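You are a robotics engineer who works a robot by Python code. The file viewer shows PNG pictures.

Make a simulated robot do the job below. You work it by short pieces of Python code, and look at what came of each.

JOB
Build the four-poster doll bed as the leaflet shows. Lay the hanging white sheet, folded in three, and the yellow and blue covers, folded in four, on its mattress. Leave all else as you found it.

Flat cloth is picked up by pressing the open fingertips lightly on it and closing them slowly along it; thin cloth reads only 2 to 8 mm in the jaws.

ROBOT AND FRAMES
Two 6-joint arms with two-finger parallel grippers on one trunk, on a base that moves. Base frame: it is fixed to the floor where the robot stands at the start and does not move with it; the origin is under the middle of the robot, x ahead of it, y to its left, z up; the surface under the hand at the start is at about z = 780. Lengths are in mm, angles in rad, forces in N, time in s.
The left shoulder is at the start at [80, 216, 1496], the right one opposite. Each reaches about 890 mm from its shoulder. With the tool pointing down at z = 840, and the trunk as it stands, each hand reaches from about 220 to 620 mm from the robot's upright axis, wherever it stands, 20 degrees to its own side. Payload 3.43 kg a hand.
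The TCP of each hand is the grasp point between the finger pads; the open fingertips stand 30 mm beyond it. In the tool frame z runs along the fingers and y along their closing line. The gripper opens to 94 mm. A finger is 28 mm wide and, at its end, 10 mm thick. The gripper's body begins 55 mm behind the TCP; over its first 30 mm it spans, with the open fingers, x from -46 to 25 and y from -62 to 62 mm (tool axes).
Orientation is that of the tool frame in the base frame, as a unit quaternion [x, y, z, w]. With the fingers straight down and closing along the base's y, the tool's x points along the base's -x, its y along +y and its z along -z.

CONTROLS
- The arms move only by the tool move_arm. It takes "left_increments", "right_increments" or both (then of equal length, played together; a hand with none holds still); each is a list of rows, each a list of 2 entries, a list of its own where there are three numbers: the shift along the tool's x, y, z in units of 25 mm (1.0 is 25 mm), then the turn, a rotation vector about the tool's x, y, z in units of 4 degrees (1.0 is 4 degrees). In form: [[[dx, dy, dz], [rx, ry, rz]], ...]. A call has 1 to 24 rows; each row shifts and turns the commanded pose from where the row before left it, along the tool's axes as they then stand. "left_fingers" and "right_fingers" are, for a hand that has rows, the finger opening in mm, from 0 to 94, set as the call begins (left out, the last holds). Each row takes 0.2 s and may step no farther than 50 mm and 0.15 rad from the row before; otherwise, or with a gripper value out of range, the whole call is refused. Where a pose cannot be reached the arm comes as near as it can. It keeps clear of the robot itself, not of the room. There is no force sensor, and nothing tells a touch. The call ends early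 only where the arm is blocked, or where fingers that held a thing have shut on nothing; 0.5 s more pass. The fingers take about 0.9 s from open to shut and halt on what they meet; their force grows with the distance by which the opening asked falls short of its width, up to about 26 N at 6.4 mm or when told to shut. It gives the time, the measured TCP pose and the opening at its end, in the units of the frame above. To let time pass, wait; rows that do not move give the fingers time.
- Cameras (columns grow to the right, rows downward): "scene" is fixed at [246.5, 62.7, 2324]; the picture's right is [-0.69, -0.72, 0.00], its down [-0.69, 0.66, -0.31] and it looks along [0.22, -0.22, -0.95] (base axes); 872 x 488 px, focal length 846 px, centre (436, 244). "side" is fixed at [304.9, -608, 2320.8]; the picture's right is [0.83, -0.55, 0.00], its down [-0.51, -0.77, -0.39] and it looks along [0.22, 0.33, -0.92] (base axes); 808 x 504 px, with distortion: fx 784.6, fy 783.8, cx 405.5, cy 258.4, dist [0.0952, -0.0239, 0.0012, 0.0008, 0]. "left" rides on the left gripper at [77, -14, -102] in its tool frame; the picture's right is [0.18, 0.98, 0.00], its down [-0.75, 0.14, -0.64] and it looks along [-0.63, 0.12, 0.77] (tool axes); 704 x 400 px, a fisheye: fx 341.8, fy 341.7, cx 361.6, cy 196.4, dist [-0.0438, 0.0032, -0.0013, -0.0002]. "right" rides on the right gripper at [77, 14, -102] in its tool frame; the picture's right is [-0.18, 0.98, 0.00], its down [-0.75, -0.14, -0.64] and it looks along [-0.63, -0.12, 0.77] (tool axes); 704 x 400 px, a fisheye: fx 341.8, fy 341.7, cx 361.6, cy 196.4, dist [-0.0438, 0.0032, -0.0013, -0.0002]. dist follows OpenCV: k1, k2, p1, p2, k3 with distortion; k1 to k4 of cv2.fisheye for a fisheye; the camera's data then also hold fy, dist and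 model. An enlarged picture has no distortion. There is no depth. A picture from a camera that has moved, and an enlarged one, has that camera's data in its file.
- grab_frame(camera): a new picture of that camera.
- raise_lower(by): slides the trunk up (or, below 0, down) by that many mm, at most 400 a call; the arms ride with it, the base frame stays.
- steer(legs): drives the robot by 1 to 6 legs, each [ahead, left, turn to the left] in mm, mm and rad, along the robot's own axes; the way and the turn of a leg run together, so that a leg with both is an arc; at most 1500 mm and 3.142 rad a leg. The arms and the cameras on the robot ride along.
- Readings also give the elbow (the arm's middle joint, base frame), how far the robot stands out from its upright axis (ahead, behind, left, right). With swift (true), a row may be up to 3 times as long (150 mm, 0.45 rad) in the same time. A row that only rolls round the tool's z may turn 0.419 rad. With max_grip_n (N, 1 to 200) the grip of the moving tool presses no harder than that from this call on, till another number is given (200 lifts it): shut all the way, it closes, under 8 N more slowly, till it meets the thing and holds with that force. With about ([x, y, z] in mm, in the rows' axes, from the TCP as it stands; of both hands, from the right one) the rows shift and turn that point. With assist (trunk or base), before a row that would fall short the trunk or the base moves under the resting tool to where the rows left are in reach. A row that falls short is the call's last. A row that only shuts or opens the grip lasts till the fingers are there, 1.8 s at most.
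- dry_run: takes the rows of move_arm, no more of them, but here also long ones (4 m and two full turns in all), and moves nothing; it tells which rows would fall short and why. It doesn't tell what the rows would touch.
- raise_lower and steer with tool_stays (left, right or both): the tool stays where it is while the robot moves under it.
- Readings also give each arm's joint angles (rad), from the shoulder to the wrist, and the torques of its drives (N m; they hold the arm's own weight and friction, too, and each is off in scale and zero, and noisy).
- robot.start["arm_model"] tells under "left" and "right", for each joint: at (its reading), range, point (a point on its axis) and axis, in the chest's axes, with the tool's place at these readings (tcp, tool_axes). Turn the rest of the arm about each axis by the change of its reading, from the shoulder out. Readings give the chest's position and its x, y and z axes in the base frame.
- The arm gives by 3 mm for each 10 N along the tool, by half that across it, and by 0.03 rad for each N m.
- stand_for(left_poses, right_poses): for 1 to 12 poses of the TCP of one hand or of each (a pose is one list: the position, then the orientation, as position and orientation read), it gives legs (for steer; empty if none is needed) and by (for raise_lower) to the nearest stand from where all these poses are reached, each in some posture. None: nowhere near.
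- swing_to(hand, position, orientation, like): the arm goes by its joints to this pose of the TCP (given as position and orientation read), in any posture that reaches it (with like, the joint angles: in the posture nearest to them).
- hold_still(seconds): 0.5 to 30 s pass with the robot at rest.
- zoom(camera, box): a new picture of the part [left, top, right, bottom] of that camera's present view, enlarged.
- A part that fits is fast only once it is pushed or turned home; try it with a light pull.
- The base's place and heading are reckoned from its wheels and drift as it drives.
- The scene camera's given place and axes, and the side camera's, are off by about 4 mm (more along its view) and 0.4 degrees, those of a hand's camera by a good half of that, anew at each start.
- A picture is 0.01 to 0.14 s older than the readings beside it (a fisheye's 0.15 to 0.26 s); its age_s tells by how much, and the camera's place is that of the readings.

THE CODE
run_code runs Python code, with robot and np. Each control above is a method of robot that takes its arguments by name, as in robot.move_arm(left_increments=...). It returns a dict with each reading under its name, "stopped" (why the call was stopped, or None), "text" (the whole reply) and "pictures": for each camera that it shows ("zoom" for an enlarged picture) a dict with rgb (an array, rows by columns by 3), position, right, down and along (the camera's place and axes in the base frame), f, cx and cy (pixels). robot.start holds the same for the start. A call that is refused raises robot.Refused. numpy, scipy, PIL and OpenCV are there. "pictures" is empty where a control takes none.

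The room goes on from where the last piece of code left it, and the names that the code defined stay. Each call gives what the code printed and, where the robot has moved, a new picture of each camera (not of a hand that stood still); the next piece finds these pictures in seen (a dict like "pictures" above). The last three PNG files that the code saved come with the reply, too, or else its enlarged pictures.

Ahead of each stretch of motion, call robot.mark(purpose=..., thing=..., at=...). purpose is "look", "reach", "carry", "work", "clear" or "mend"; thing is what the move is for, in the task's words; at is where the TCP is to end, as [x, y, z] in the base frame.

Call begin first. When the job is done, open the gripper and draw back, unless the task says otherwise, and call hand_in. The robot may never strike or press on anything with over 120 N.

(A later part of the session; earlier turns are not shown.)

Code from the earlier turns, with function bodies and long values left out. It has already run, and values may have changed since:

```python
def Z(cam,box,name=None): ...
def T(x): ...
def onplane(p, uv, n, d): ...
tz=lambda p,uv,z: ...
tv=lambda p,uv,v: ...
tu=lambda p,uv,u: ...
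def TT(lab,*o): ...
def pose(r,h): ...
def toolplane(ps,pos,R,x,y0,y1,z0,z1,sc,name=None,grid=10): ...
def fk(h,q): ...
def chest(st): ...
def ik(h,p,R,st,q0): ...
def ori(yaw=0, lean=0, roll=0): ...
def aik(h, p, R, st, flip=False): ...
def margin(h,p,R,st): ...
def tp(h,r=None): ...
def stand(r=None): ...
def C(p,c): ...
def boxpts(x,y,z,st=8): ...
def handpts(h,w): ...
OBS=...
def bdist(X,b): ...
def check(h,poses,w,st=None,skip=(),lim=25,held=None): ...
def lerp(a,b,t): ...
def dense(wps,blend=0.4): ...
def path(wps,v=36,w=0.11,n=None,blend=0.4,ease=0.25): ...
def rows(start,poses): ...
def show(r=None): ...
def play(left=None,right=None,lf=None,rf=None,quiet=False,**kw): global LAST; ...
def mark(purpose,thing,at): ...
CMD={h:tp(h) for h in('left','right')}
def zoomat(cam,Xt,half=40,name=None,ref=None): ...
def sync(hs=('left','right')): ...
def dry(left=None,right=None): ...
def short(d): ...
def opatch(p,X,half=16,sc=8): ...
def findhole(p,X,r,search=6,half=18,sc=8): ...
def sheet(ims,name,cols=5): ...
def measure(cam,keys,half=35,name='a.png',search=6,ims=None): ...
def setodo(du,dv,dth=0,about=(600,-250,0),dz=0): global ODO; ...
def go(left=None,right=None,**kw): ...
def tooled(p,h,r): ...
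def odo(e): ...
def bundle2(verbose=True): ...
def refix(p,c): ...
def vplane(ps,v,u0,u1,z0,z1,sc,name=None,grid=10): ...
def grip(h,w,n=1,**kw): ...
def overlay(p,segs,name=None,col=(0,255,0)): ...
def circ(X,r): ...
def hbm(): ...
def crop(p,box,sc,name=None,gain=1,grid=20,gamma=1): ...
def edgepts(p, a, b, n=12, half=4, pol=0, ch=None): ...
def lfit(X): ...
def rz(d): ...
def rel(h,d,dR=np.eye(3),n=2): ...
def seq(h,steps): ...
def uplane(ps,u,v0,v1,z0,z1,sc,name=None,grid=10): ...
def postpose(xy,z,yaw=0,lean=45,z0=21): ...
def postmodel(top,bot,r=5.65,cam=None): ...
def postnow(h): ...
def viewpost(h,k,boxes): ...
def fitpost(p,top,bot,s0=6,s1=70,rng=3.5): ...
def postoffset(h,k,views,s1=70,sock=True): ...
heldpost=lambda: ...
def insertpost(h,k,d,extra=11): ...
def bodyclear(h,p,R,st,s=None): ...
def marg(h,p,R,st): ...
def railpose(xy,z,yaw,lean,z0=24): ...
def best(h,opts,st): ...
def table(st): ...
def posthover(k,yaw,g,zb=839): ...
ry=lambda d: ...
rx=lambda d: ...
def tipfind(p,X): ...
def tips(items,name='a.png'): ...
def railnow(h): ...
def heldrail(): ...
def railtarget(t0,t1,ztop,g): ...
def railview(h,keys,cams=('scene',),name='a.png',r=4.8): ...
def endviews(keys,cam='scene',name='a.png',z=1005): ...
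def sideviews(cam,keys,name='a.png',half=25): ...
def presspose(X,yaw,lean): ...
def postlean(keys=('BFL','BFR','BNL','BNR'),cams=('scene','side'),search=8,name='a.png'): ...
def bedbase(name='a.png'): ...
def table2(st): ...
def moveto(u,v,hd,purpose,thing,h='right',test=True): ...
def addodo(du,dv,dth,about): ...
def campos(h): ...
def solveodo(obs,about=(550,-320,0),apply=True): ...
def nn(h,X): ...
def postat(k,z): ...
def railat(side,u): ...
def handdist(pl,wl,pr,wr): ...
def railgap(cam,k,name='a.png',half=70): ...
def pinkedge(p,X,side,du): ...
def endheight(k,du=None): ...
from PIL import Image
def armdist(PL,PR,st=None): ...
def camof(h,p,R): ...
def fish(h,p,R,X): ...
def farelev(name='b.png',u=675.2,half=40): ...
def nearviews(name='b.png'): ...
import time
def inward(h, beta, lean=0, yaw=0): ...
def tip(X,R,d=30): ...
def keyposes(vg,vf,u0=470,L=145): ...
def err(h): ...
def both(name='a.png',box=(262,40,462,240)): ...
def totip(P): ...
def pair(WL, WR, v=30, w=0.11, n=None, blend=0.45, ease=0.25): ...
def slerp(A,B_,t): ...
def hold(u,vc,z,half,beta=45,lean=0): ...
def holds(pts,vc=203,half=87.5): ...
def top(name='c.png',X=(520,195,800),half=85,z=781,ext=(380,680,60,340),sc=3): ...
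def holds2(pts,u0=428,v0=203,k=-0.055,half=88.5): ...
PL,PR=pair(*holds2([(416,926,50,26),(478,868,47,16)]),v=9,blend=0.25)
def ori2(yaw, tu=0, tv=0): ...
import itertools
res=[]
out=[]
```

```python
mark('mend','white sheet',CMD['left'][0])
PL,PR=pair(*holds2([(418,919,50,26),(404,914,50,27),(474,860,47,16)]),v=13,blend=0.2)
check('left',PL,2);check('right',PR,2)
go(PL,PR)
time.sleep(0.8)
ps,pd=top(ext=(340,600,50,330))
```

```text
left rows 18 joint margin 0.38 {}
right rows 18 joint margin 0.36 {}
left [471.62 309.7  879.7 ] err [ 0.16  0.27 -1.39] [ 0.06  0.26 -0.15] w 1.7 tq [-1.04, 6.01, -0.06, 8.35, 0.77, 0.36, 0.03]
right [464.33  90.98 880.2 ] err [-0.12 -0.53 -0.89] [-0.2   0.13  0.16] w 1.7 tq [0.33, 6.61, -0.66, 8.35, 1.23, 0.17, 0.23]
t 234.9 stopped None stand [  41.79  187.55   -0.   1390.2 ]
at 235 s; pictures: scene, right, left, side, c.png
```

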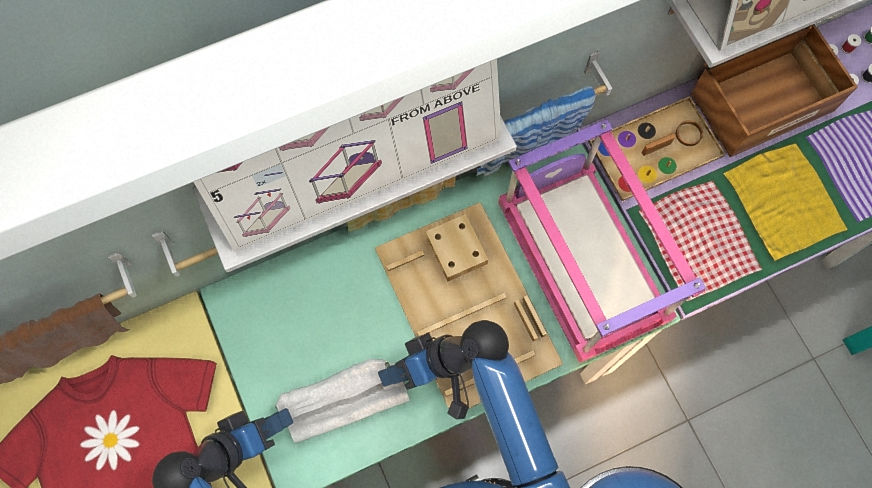

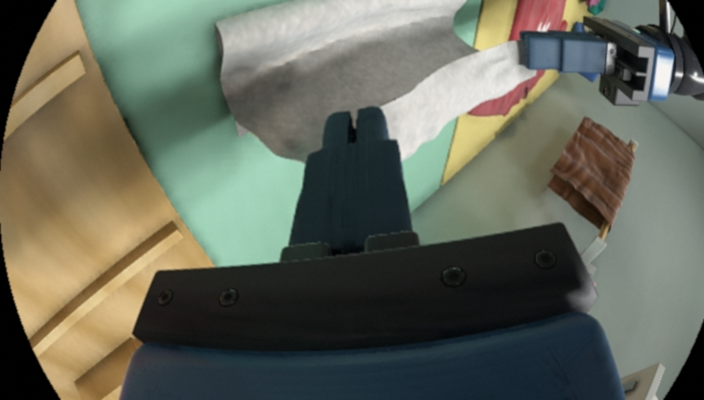

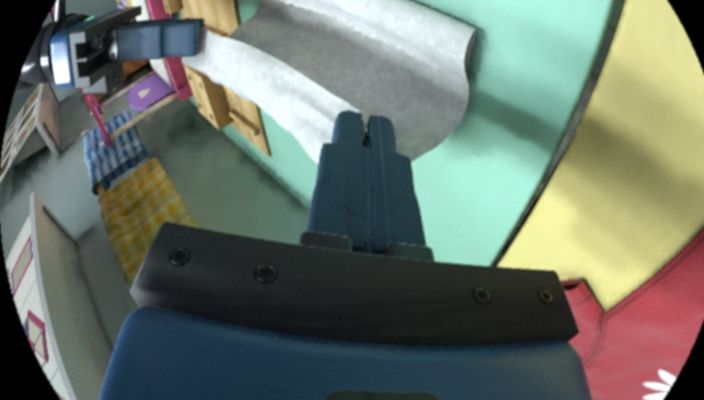

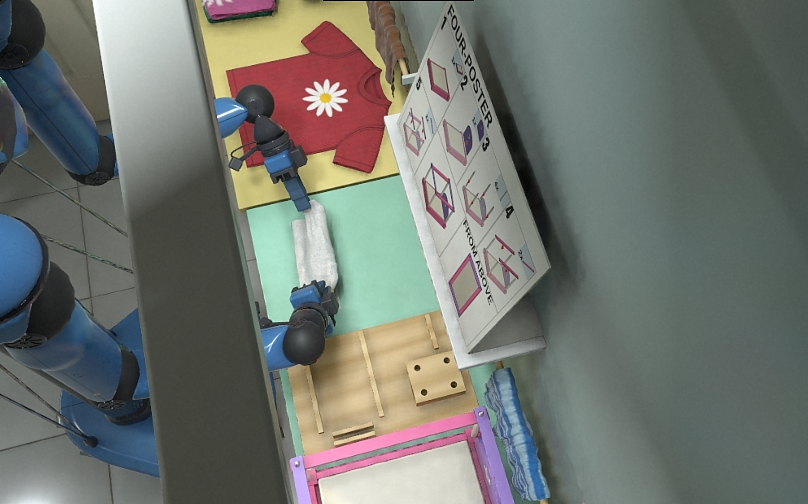

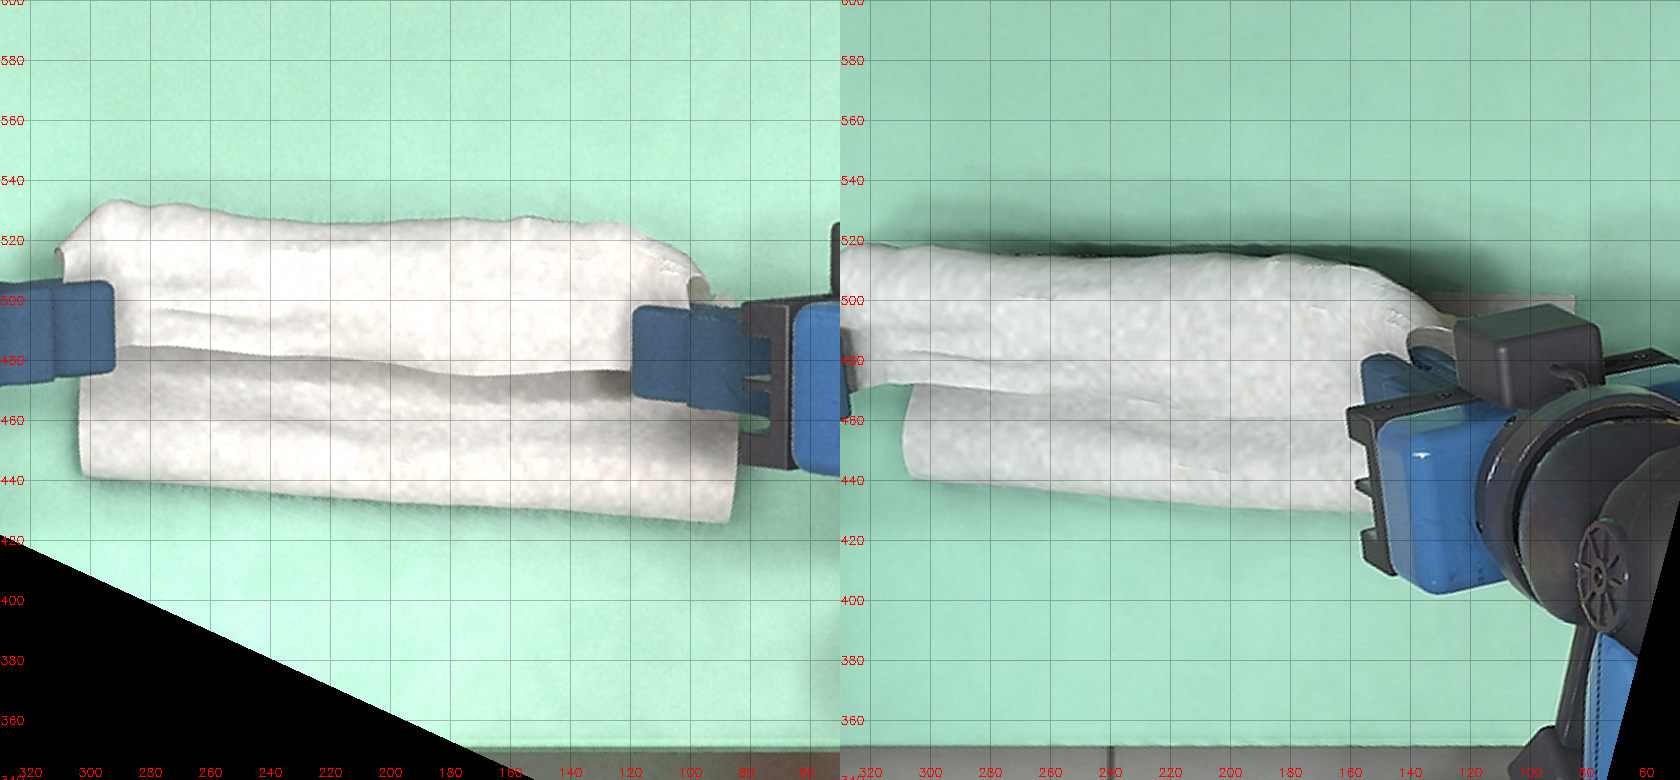

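```python
mark('work','white sheet',tip(*hold(441,202,806,88.5,45,5)[0])[0])
PL,PR=pair(*holds2([(478,838,46,12),(442,808,45,6)],v0=201,half=89),v=8,blend=0.45)
check('left',PL,2);check('right',PR,2)
go(PL,PR)
time.sleep(0.8)
ps,pd=top(ext=(340,600,50,330),z=790)
```

```text
left rows 11 joint margin 0.39 {'finger/table': (18.9, 10)}
right rows 11 joint margin 0.45 {'finger/table': (18.9, 10)}
left [443.68 310.47 828.1 ] err [ 0.39  0.03 -1.  ] [-0.03  0.1  -0.15] w 1.7 tq [-1.26, 5.28, -0.15, 8.38, 0.75, 0.06, 0.09]
right [436.49  89.34 828.6 ] err [ 0.21 -0.68 -0.5 ] [0.29 0.02 0.09] w 1.7 tq [0.32, 6.32, -0.75, 7.88, 1.27, -0.09, 0.25]
t 237.4 stopped None stand [  41.82  187.46   -0.   1390.2 ]
at 238 s; pictures: scene, right, left, side, c.png
```

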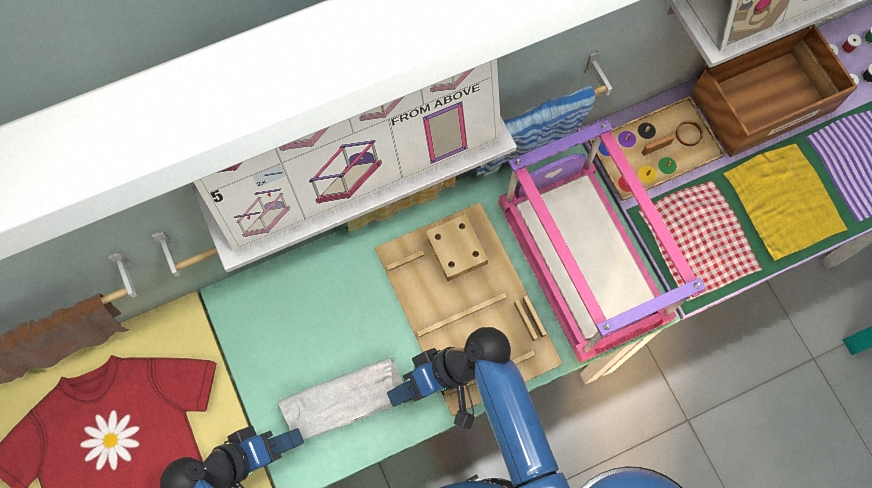

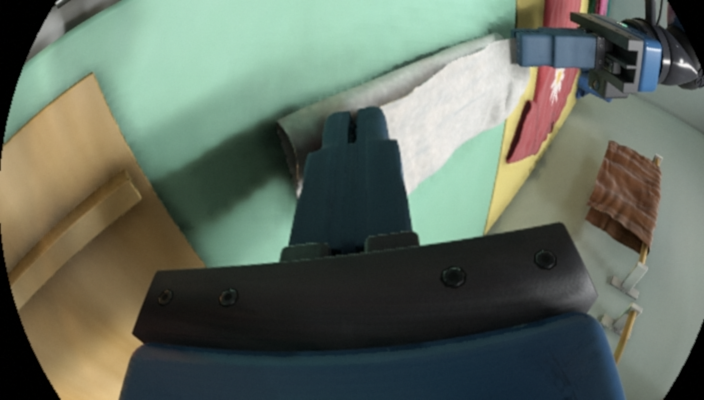

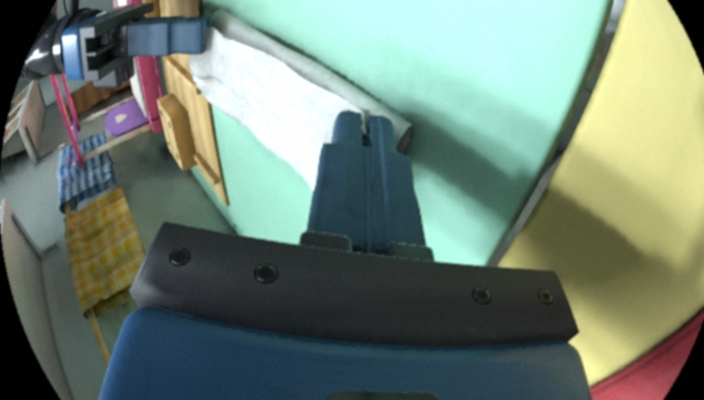

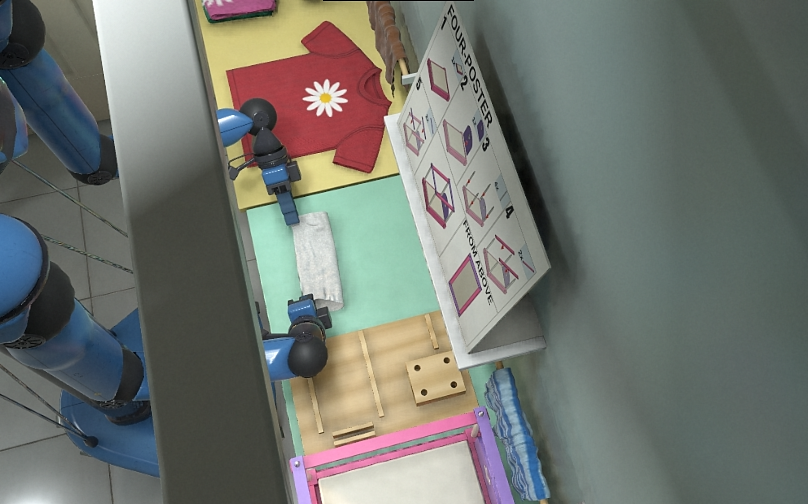

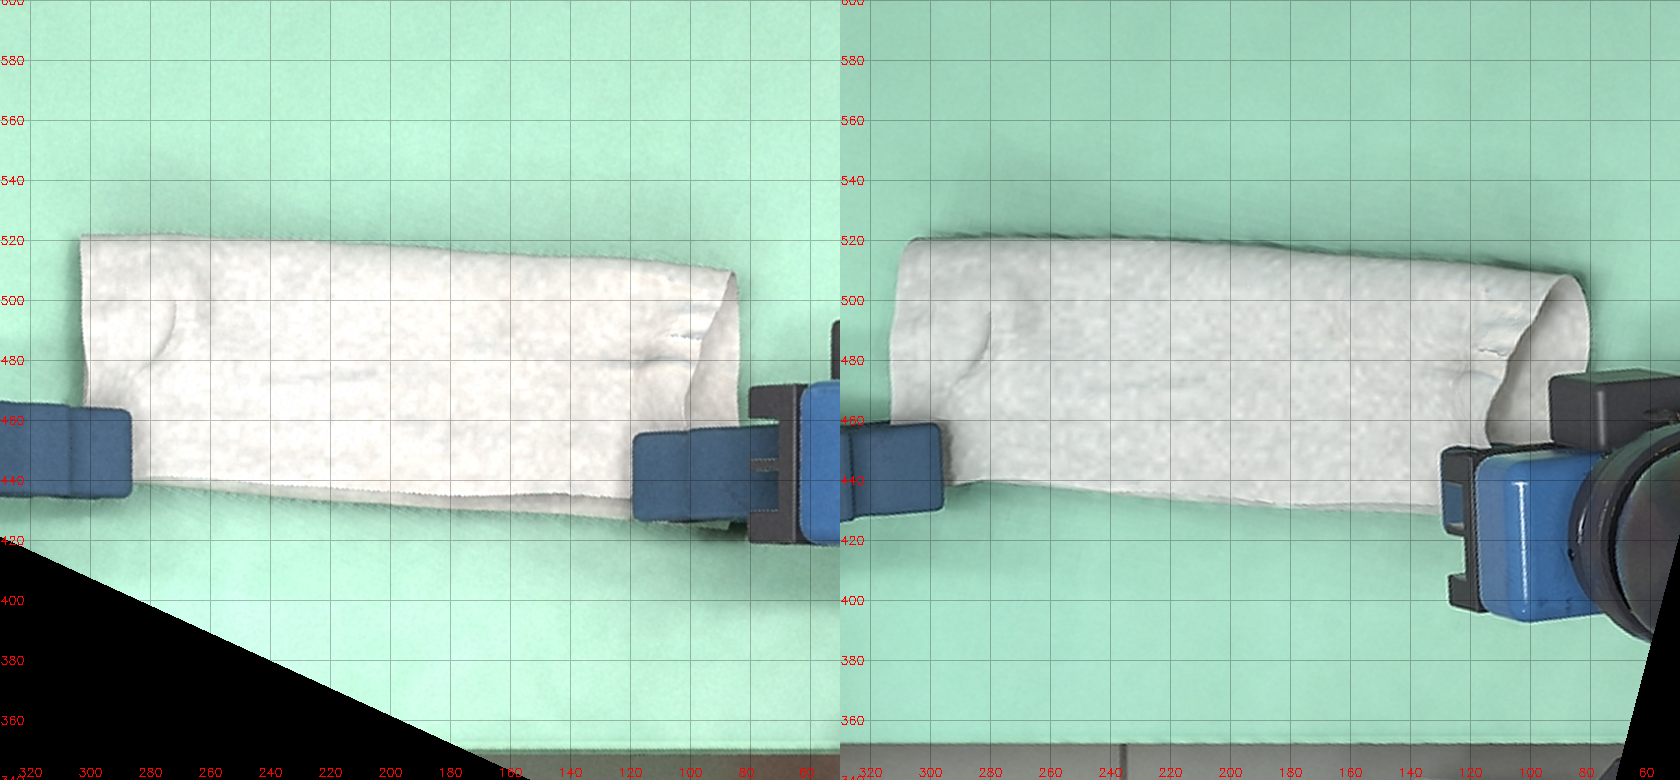

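```python
OBS['railL']=((358,698),(-248.5,-227),(985,994));OBS['railR']=((357,697),(-414.5,-392),(985,994));OBS['purF']=((675,695),(-415,-224),(993,1002));OBS['purN']=((360,381),(-417,-225),(993,1002))
CAN=['railL','railR','purF','purN','hb','pBFL','pBFR','pBNL','pBNR']
HP={(h,w):np.vstack(list(handpts(h,w).values())) for h in('left','right') for w in(12,34)}
def canclear(h,P,w=12):
    X=HP[h,w]@P[1].T+P[0];return min(bdist(X,OBS[o]).min() for o in CAN[:4])
def lowest(h,u,v,R,lim=6):
    for z in range(1040,835,-4):
        if canclear(h,tip([u,v,z],R),12)<lim: return z+4
    return 836
for h,u,sg in(('left',608,-1),('right',453,1)):
  for yaw in(-90,90):
    for tu in(0,5):
      print(h,yaw,tu,[(tv,lowest(h,u,-320,ori2(yaw,sg*tu,tv))) for tv in(-16,-12,-8,-4,0,4,8,12,16)])
```

```text
left -90 0 [(-16, 884), (-12, 892), (-8, 892), (-4, 888), (0, 880), (4, 876), (8, 868), (12, 904), (16, 912)]
left -90 5 [(-16, 884), (-12, 892), (-8, 888), (-4, 888), (0, 880), (4, 876), (8, 868), (12, 908), (16, 916)]
left 90 0 [(-16, 912), (-12, 908), (-8, 868), (-4, 876), (0, 880), (4, 888), (8, 892), (12, 892), (16, 884)]
left 90 5 [(-16, 916), (-12, 908), (-8, 872), (-4, 876), (0, 884), (4, 888), (8, 896), (12, 892), (16, 888)]
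right -90 0 [(-16, 884), (-12, 892), (-8, 892), (-4, 888), (0, 880), (4, 876), (8, 868), (12, 904), (16, 912)]
right -90 5 [(-16, 884), (-12, 888), (-8, 892), (-4, 888), (0, 880), (4, 876), (8, 868), (12, 908), (16, 916)]
right 90 0 [(-16, 912), (-12, 908), (-8, 868), (-4, 876), (0, 880), (4, 888), (8, 892), (12, 892), (16, 884)]
right 90 5 [(-16, 916), (-12, 908), (-8, 872), (-4, 876), (0, 884), (4, 888), (8, 892), (12, 896), (16, 888)]
at 238 s; pictures: none, as the robot has not moved
```

```python
res=[]
for us,vs,hd,zc in itertools.product((-40,0,45),(-160,-120,-80,-40,0,40),(-30,-40,-50,-60),(1470,1505)):
    st=(us,vs,np.radians(hd),zc)
    for tl,tr_ in((-8,8),(-12,8),(-4,8)):
        m=[]
        for z,ex in((1045,6),(890,0)):
            pl=tip([610,-320,z],ori2(-90,-2,tl-ex));pr=tip([455,-320,z],ori2(-90,6,tr_+ex))
            m+=[marg('left',*pl,st),marg('right',*pr,st)]
        if min(m)>0.08: res.append([round(min(m),2),us,vs,hd,zc,tl,tr_,np.round(m,2).tolist()])
out=[]
for r_ in sorted(res,reverse=True)[:120]:
    _,us,vs,hd,zc,tl,tr_,m=r_;st=(us,vs,np.radians(hd),zc)
    ad=[armdist([tip([610,-320,z],ori2(-90,-2,tl-ex))],[tip([455,-320,z],ori2(-90,6,tr_+ex))],st)[0] for z,ex in((1045,6),(890,0))]
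    if min(ad)>14: out.append(r_+[ad])
for o in out[:16]: print(o)
```

```text
[np.float64(0.18), 0, -120, -40, 1505, -12, 8, [0.19, 0.18, 0.52, 0.26], [38, 60]]
[np.float64(0.17), 45, 40, -50, 1505, -8, 8, [0.27, 0.17, 0.21, 0.25], [64, 72]]
[np.float64(0.17), 45, 40, -50, 1505, -12, 8, [0.31, 0.17, 0.3, 0.25], [72, 72]]
[np.float64(0.17), 0, 0, -50, 1470, -12, 8, [0.2, 0.17, 0.45, 0.18], [56, 68]]
[np.float64(0.17), 0, -40, -40, 1505, -12, 8, [0.3, 0.17, 0.17, 0.39], [57, 72]]
[np.float64(0.17), 0, -80, -40, 1505, -4, 8, [0.18, 0.17, 0.24, 0.33], [30, 68]]
[np.float64(0.17), 0, -80, -40, 1505, -8, 8, [0.21, 0.17, 0.32, 0.33], [39, 71]]
[np.float64(0.17), 0, -80, -40, 1505, -12, 8, [0.25, 0.17, 0.37, 0.33], [48, 70]]
[np.float64(0.17), -40, -80, -40, 1470, -8, 8, [0.18, 0.17, 0.24, 0.31], [32, 65]]
[np.float64(0.17), -40, -80, -40, 1470, -12, 8, [0.2, 0.17, 0.31, 0.31], [42, 64]]
[np.float64(0.16), 45, 0, -50, 1505, -4, 8, [0.17, 0.16, 0.37, 0.35], [48, 71]]
[np.float64(0.16), 45, 0, -50, 1505, -8, 8, [0.21, 0.16, 0.44, 0.35], [56, 72]]
[np.float64(0.16), 45, 0, -50, 1505, -12, 8, [0.25, 0.16, 0.5, 0.35], [64, 72]]
[np.float64(0.16), 0, 0, -50, 1470, -8, 8, [0.16, 0.17, 0.38, 0.18], [48, 67]]
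[np.float64(0.16), 0, -120, -40, 1505, -8, 8, [0.16, 0.18, 0.48, 0.26], [28, 60]]
[np.float64(0.15), 45, -40, -50, 1505, -8, 8, [0.16, 0.15, 0.57, 0.28], [47, 65]]
at 238 s; pictures: none, as the robot has not moved
```

```python
mark('clear','white sheet',CMD['left'][0]+[0,40,30])
go(left=seq('left',[([0,0,-3],2)]),right=seq('right',[([-1,-6,-4],2)]),quiet=True)
a,b=totip(CMD['left']),totip(CMD['right'])
play(left=seq('left',[([0,0,1],1),([0,1,2],1),([0,2,1],1)]),right=seq('right',[([0,0,1],1),([0,-1,2],1),([0,-2,1],1)]),lf=14,rf=14,quiet=True)
a,b=totip(CMD['left']),totip(CMD['right'])
PL,PR=pair([(a[0]+[0,24,6],a[1]),(np.array([470,318,838.]),inward('left',66,2,-2))],[(b[0]+[0,-26,6],b[1]),(np.array([458,72,838.]),inward('right',66,2,-2))],v=12)
go(PL,PR)
time.sleep(0.5)
ps,pd=top(ext=(400,560,50,330),z=785,sc=3.2)
```

```text
left [469.18 330.47 864.6 ] err [-0.29  0.25 -0.79] [ 0.04  0.03 -0.  ] w 13.9 tq [-0.38, 6.93, -0.29, 8.46, 0.52, 0.2, -0.02]
right [456.64  59.22 864.8 ] err [ 0.02 -0.62 -0.59] [-0.1  -0.2  -0.04] w 13.9 tq [1.32, 6.74, -0.79, 8.68, 0.98, -0.07, 0.17]
t 241.9 stopped None stand [  41.73  187.42   -0.   1390.2 ]
at 242 s; pictures: scene, right, left, side, c.png
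```

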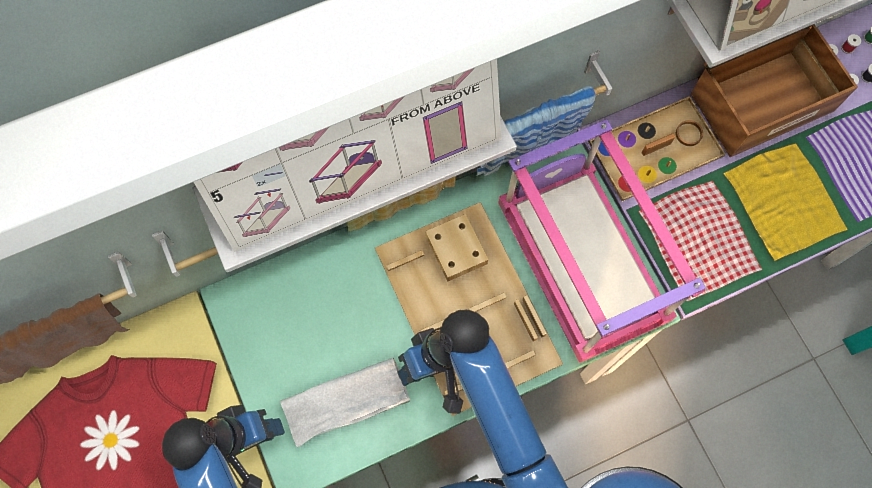

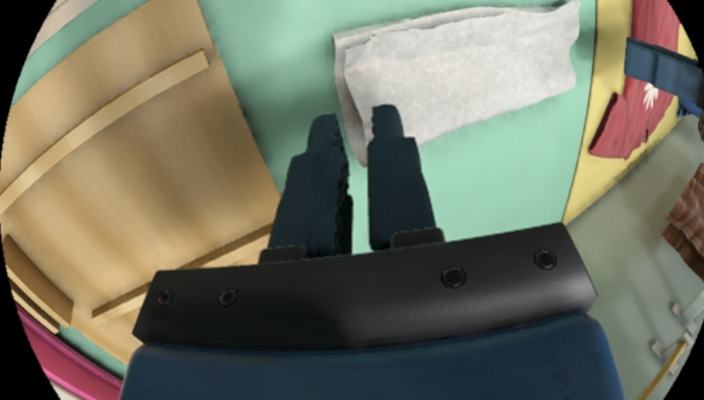

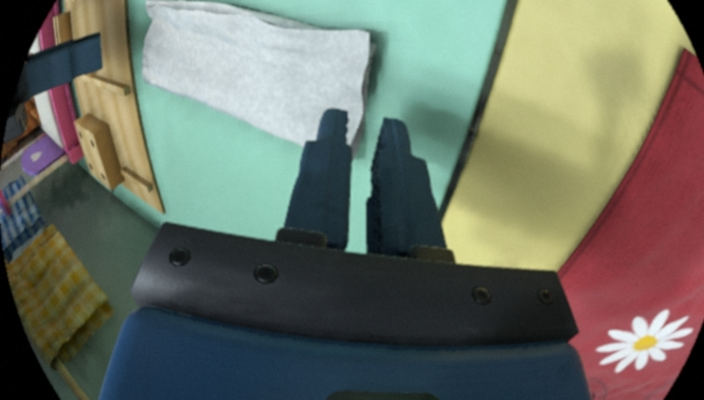

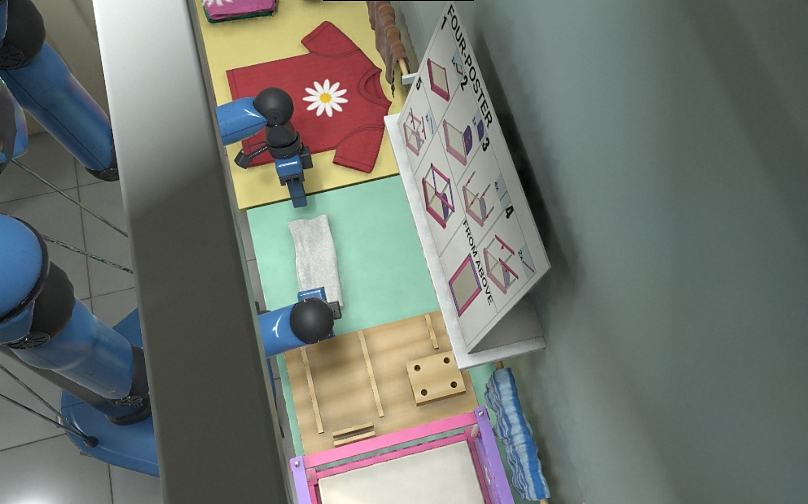

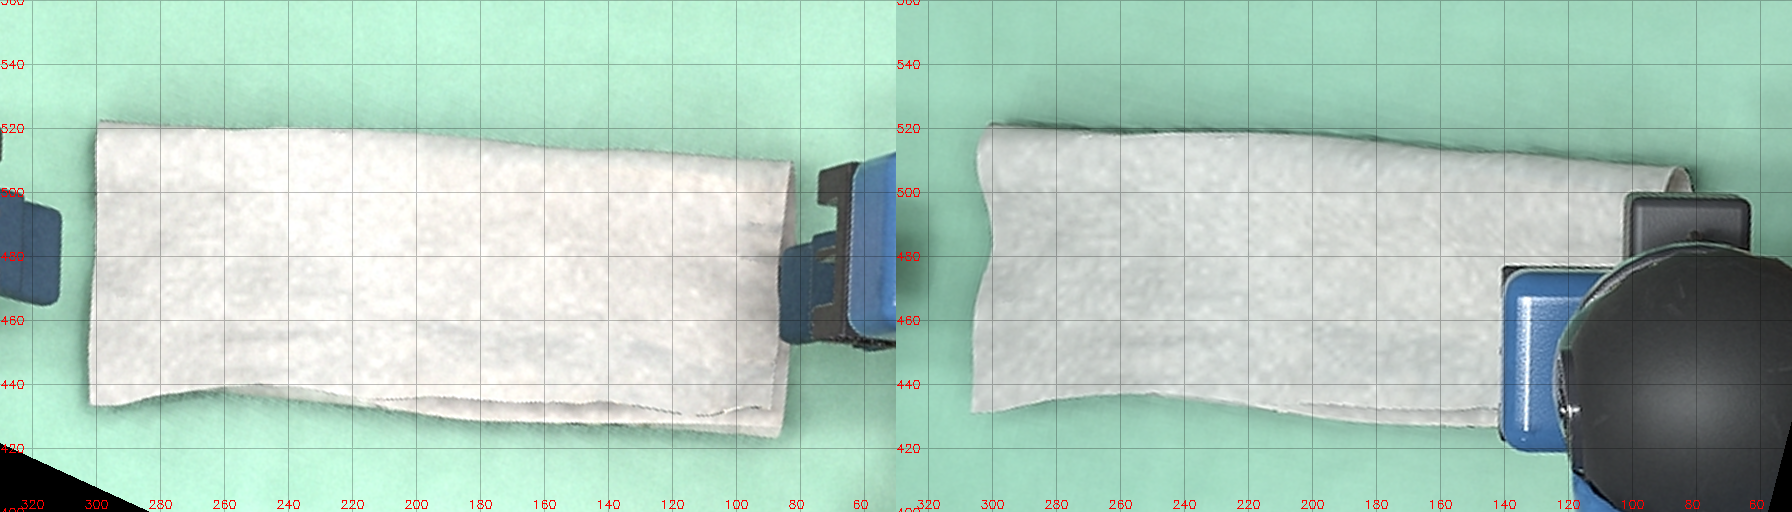

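```python
PIN={'left':(np.array([478.3,287,782.4]),inward('left',84,0,-3)),'right':(np.array([467.7,98.5,782.4]),inward('right',84,0,-3))}
eL,eR=err('left'),err('right')
PL,PR=pair([(PIN['left'][0]+[0,2,24]-eL,PIN['left'][1]),(PIN['left'][0]+[0,0,3]-eL,PIN['left'][1])],[(PIN['right'][0]+[0,-2,24]-eR,PIN['right'][1]),(PIN['right'][0]+[0,0,3]-eR,PIN['right'][1])],v=11)
print(armdist(PL,PR));check('left',PL,36,skip=('table',));check('right',PR,36,skip=('table',))
mark('reach','white sheet',PL[-1][0])
go(PL,PR,lf=36,rf=36)
print(totip(tp('left'))[0],totip(tp('right'))[0])
both(box=(252,20,472,240));
```

```text
[195, 184, 170, 144, 122, 113, 111, 110]
left rows 8 joint margin 0.26 {}
right rows 8 joint margin 0.30 {}
left [478.58 290.53 814.9 ] err [-0.18  0.64 -1.13] [ 0.04 -0.03 -0.36] w 35.7 tq [-0.48, 8.32, -0.28, 8.25, 0.18, 0.25, -0.04]
right [467.7   95.55 815.5 ] err [ 0.18 -0.43 -0.33] [0.17 0.14 0.34] w 35.7 tq [0.98, 8.72, -0.68, 8.77, 0.51, -0.11, 0.16]
t 243.9 stopped None stand [  42.01  187.52   -0.   1390.2 ]
[478.41 287.42 785.06] [467.77  98.78 785.67]
at 244 s; pictures: scene, right, left, side, a.png
```

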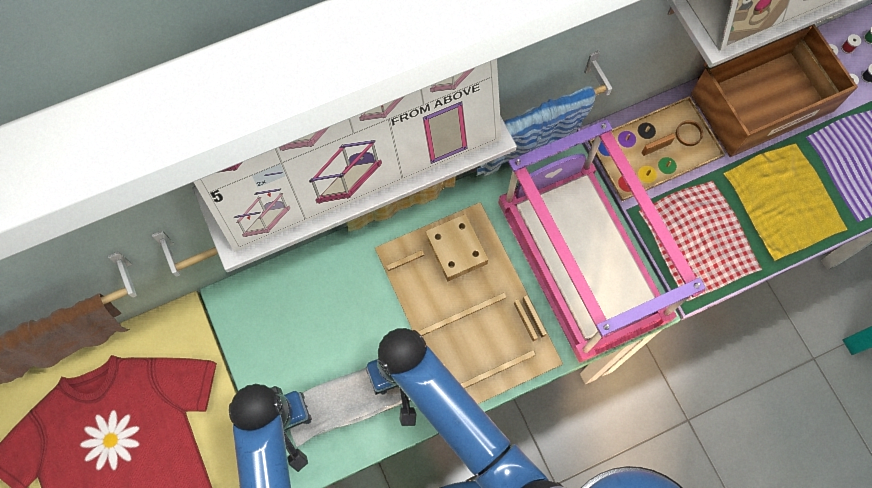

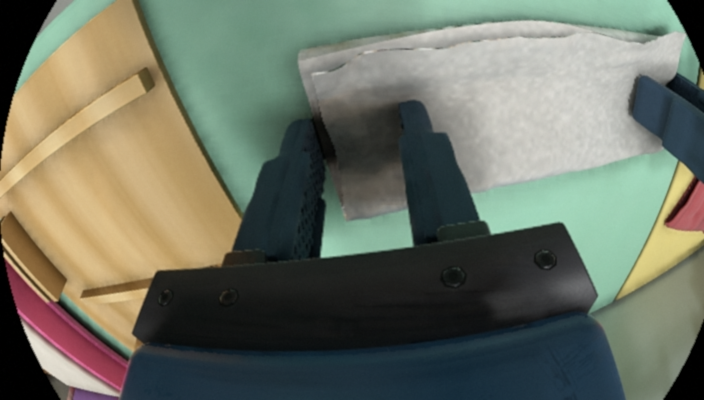

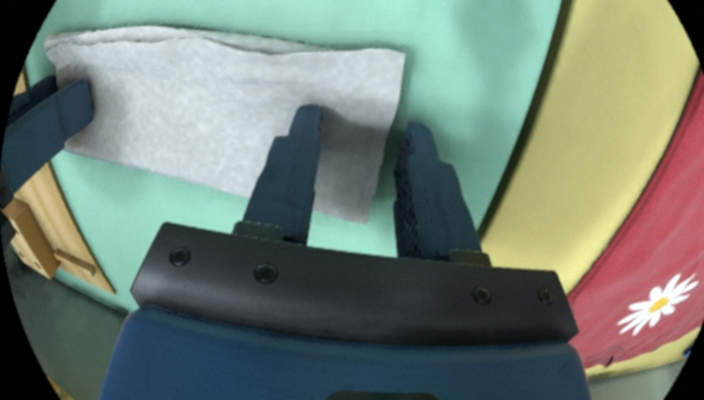

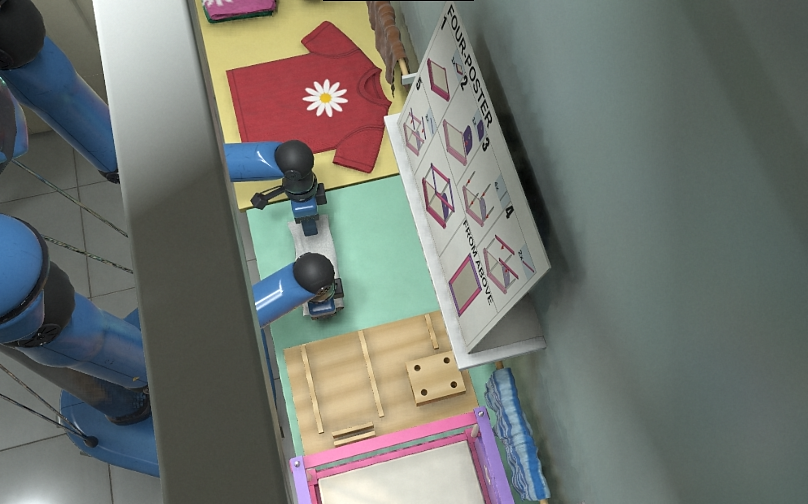

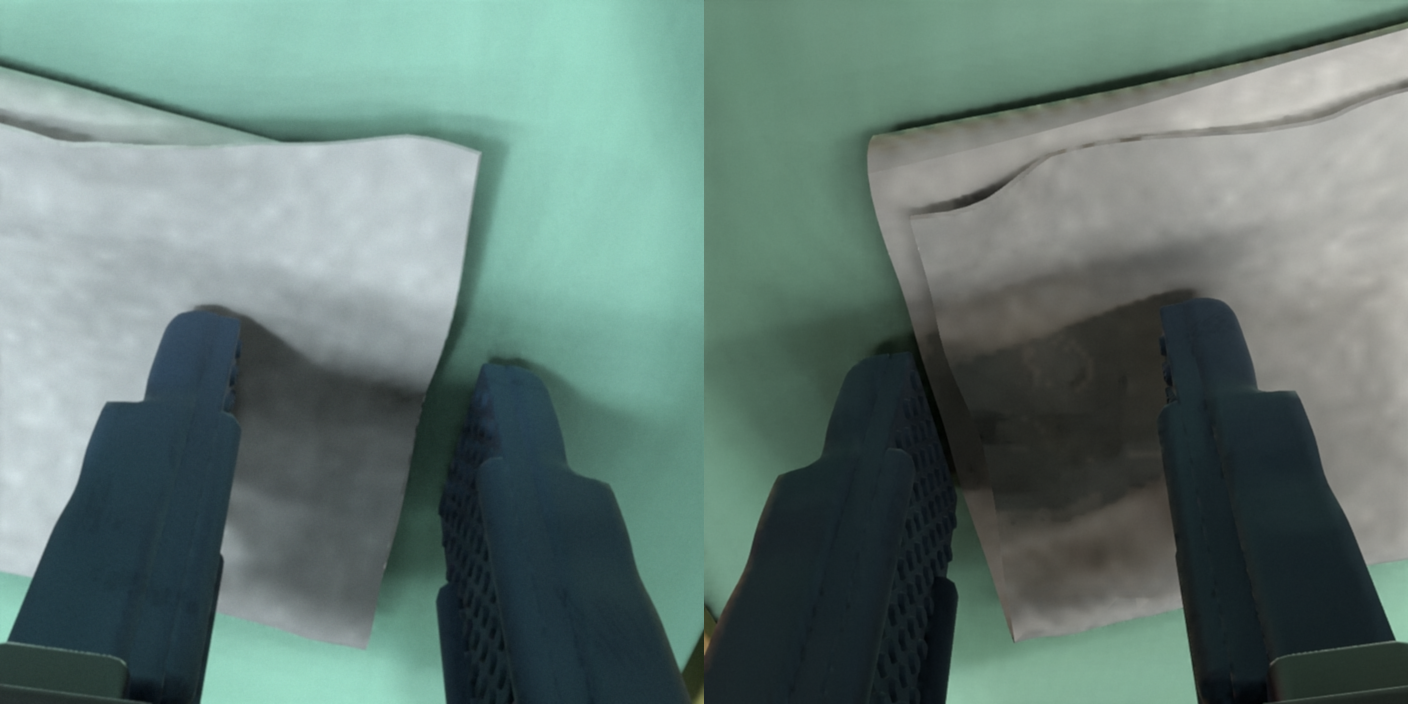

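```python
go(left=seq('left',[([0,-2,-1],1),([0,0,-2.6],2)]),right=seq('right',[([0,-2,-1],1),([0,0,-3.2],2)]))
print(totip(tp('left'))[0],totip(tp('right'))[0])
both(box=(252,20,472,240));
```

```text
left [477.96 287.77 812.8 ] err [-0.79 -0.12  0.37] [ 0.04 -0.03 -0.36] w 35.7 tq [-0.78, 8.2, -0.33, 7.14, -0.08, 0.42, 0.01]
right [467.27  93.18 813.2 ] err [-0.25 -0.81  1.57] [0.18 0.03 0.23] w 35.5 tq [0.74, 7.03, -0.78, 5.93, 0.33, -0.12, 0.16]
t 244.6 stopped None stand [  40.93  187.57   -0.   1390.4 ]
[477.79 284.66 782.96] [467.4   96.4  783.37]
at 245 s; pictures: scene, side, a.png
```

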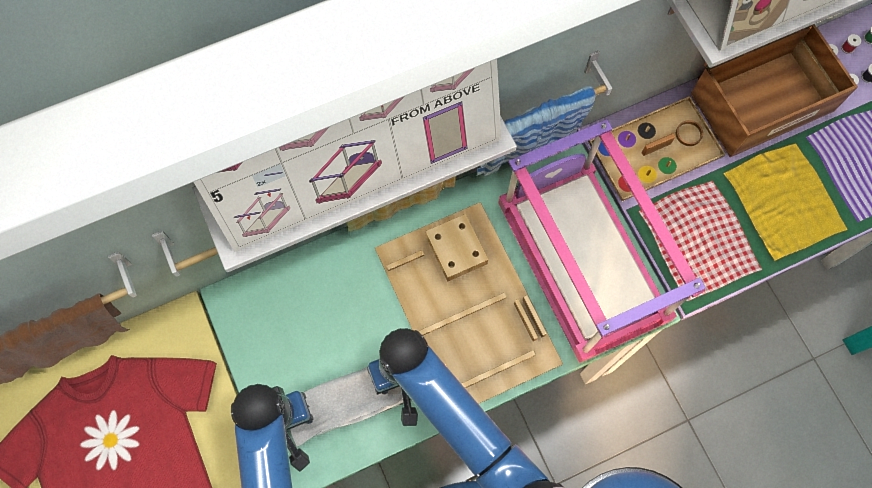

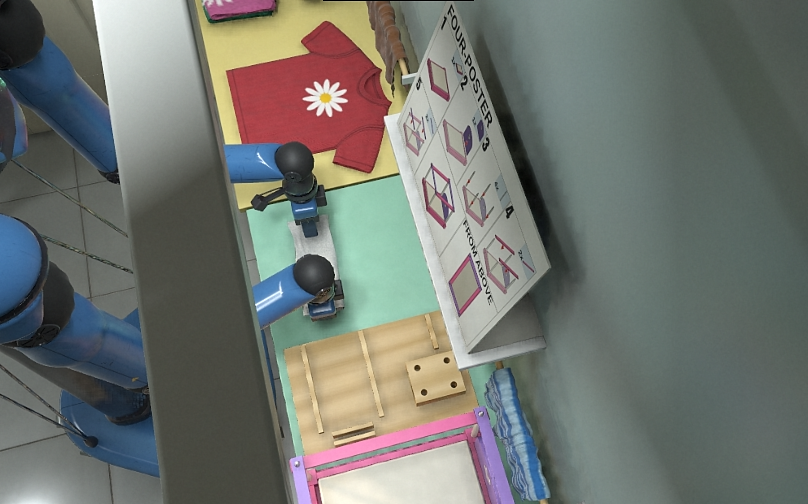

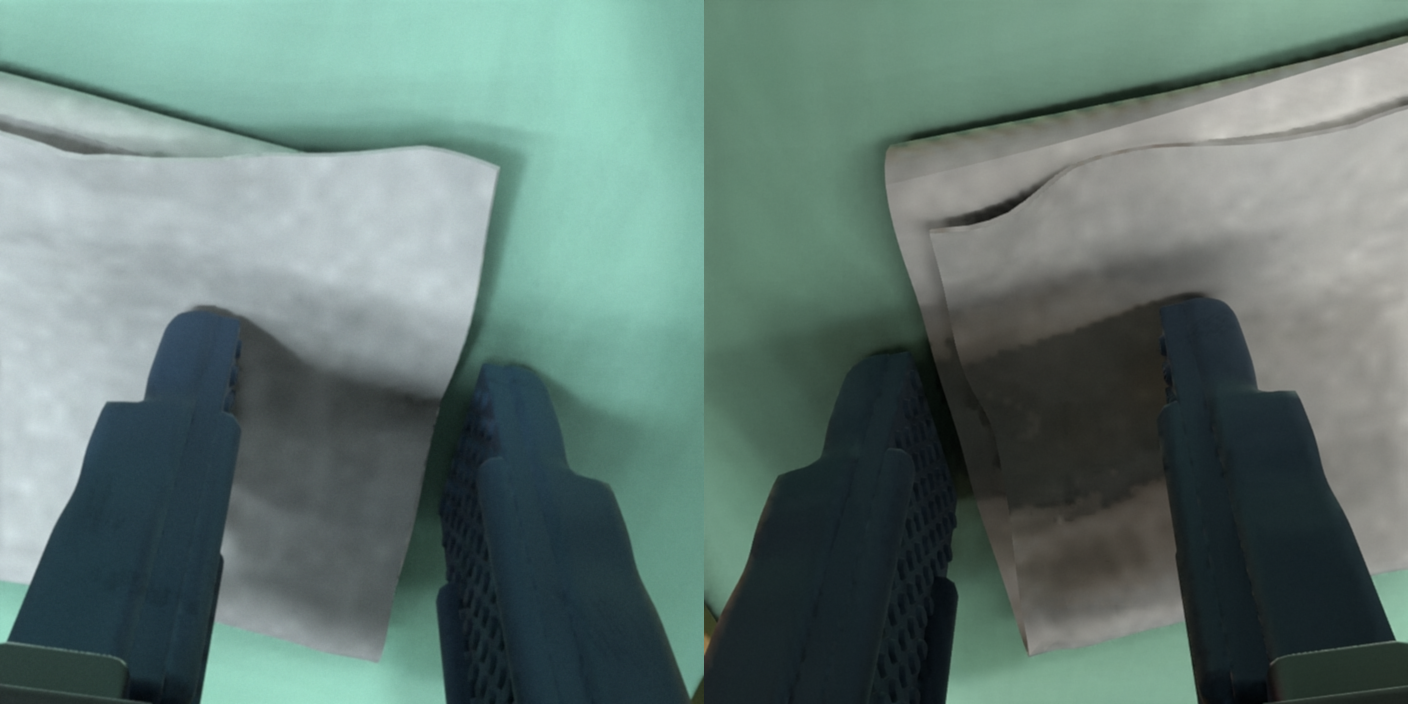

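```python
mark('reach','white sheet',CMD['left'][0]+[0,-13,0])
play(left=seq('left',[([-0.35,-7,0.5],2)]),right=seq('right',[([0.35,7,0.8],2)]),lf=22,rf=22)
print(totip(tp('left'))[0],totip(tp('right'))[0])
both(box=(252,20,472,240));
```

```text
left [477.78 281.34 812.1 ] err [-0.62  0.46 -0.83] [ 0.04 -0.    0.22] w 21.9 tq [-0.66, 8.22, -0.2, 8.06, 0.24, 0.27, -0.05]
right [467.6   99.76 812.4 ] err [-0.27 -1.23 -0.03] [-0.16 -0.02  0.22] w 21.9 tq [0.43, 9.16, -0.76, 7.86, 0.9, 0.4, 0.14]
t 245.5 stopped None stand [  41.41  187.42   -0.   1390.1 ]
[477.63 278.23 782.26] [467.76 102.81 782.56]
at 246 s; pictures: scene, right, left, side, a.png
```

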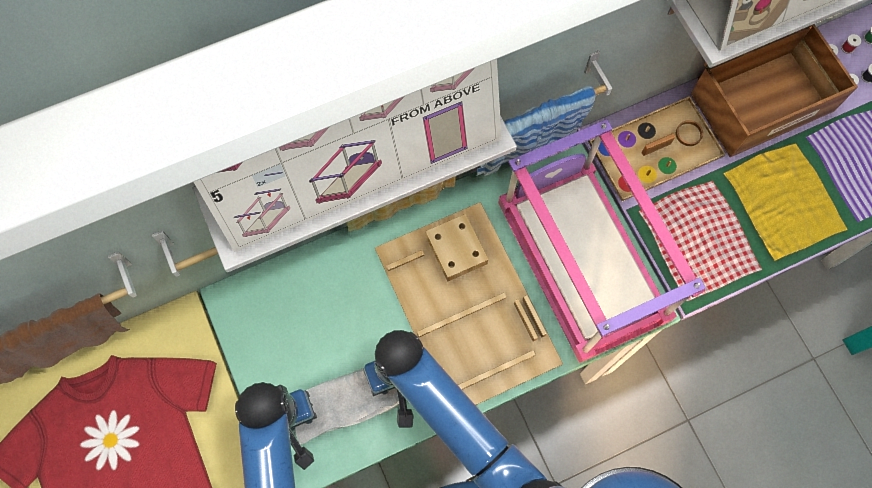

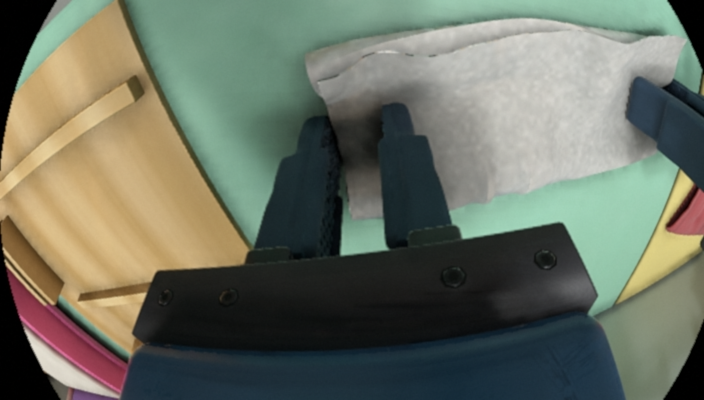

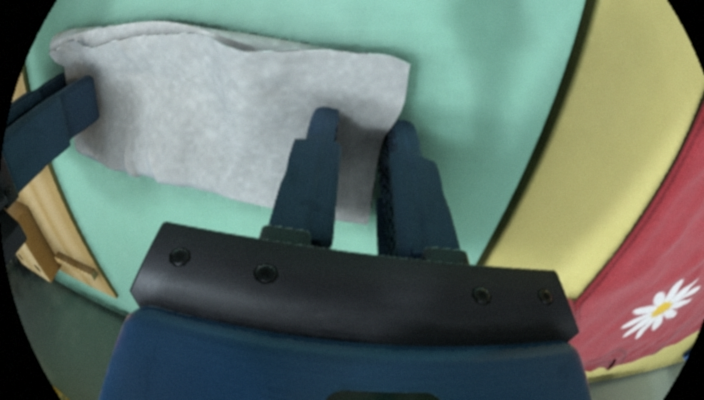

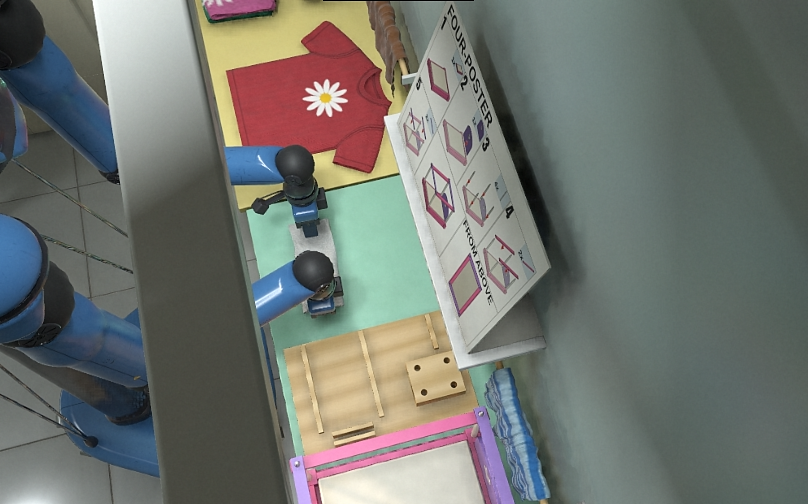

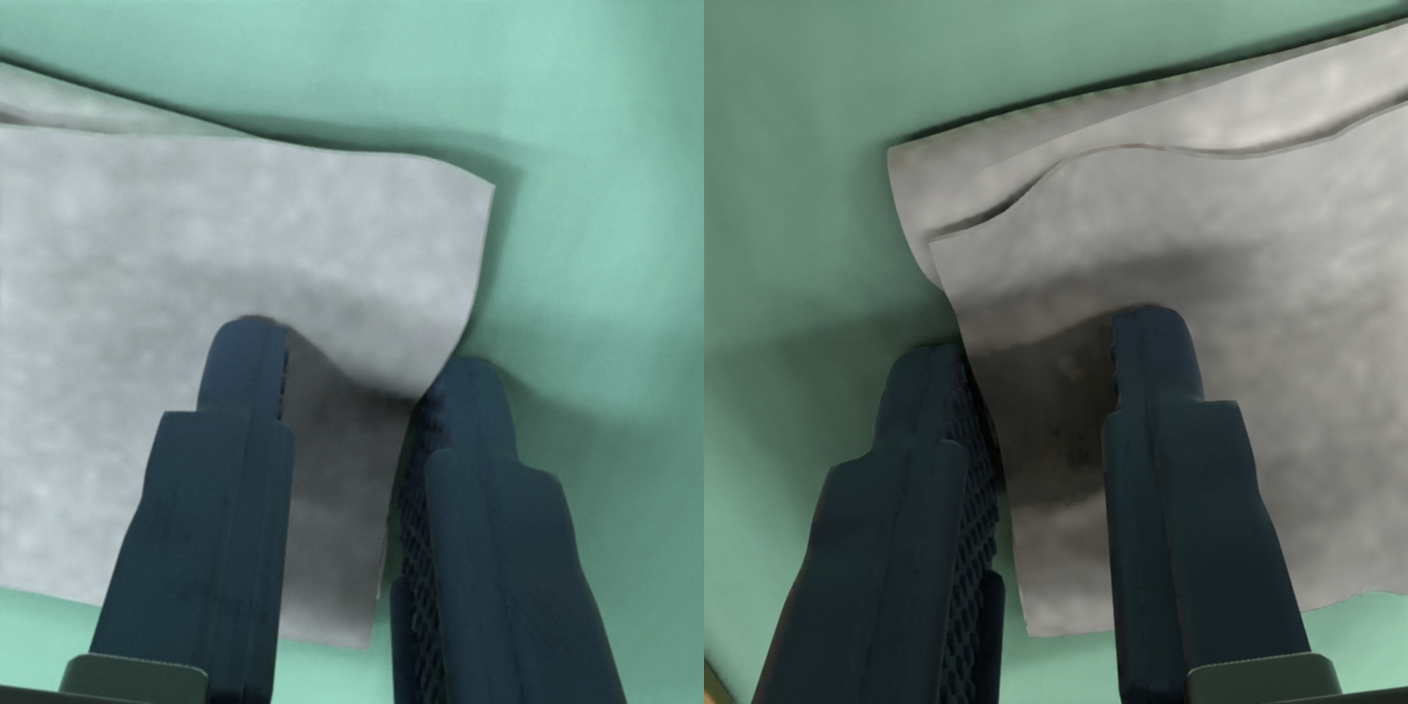

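```python
ps,pd=top(ext=(400,560,50,330),z=785,sc=3.2)
a=Z('left',(20,0,420,228));b=Z('right',(290,0,690,228));Image.fromarray(np.vstack([a['rgb'],b['rgb']])).save('a.png')
```

```text
at 246 s; pictures: c.png, a.png
```

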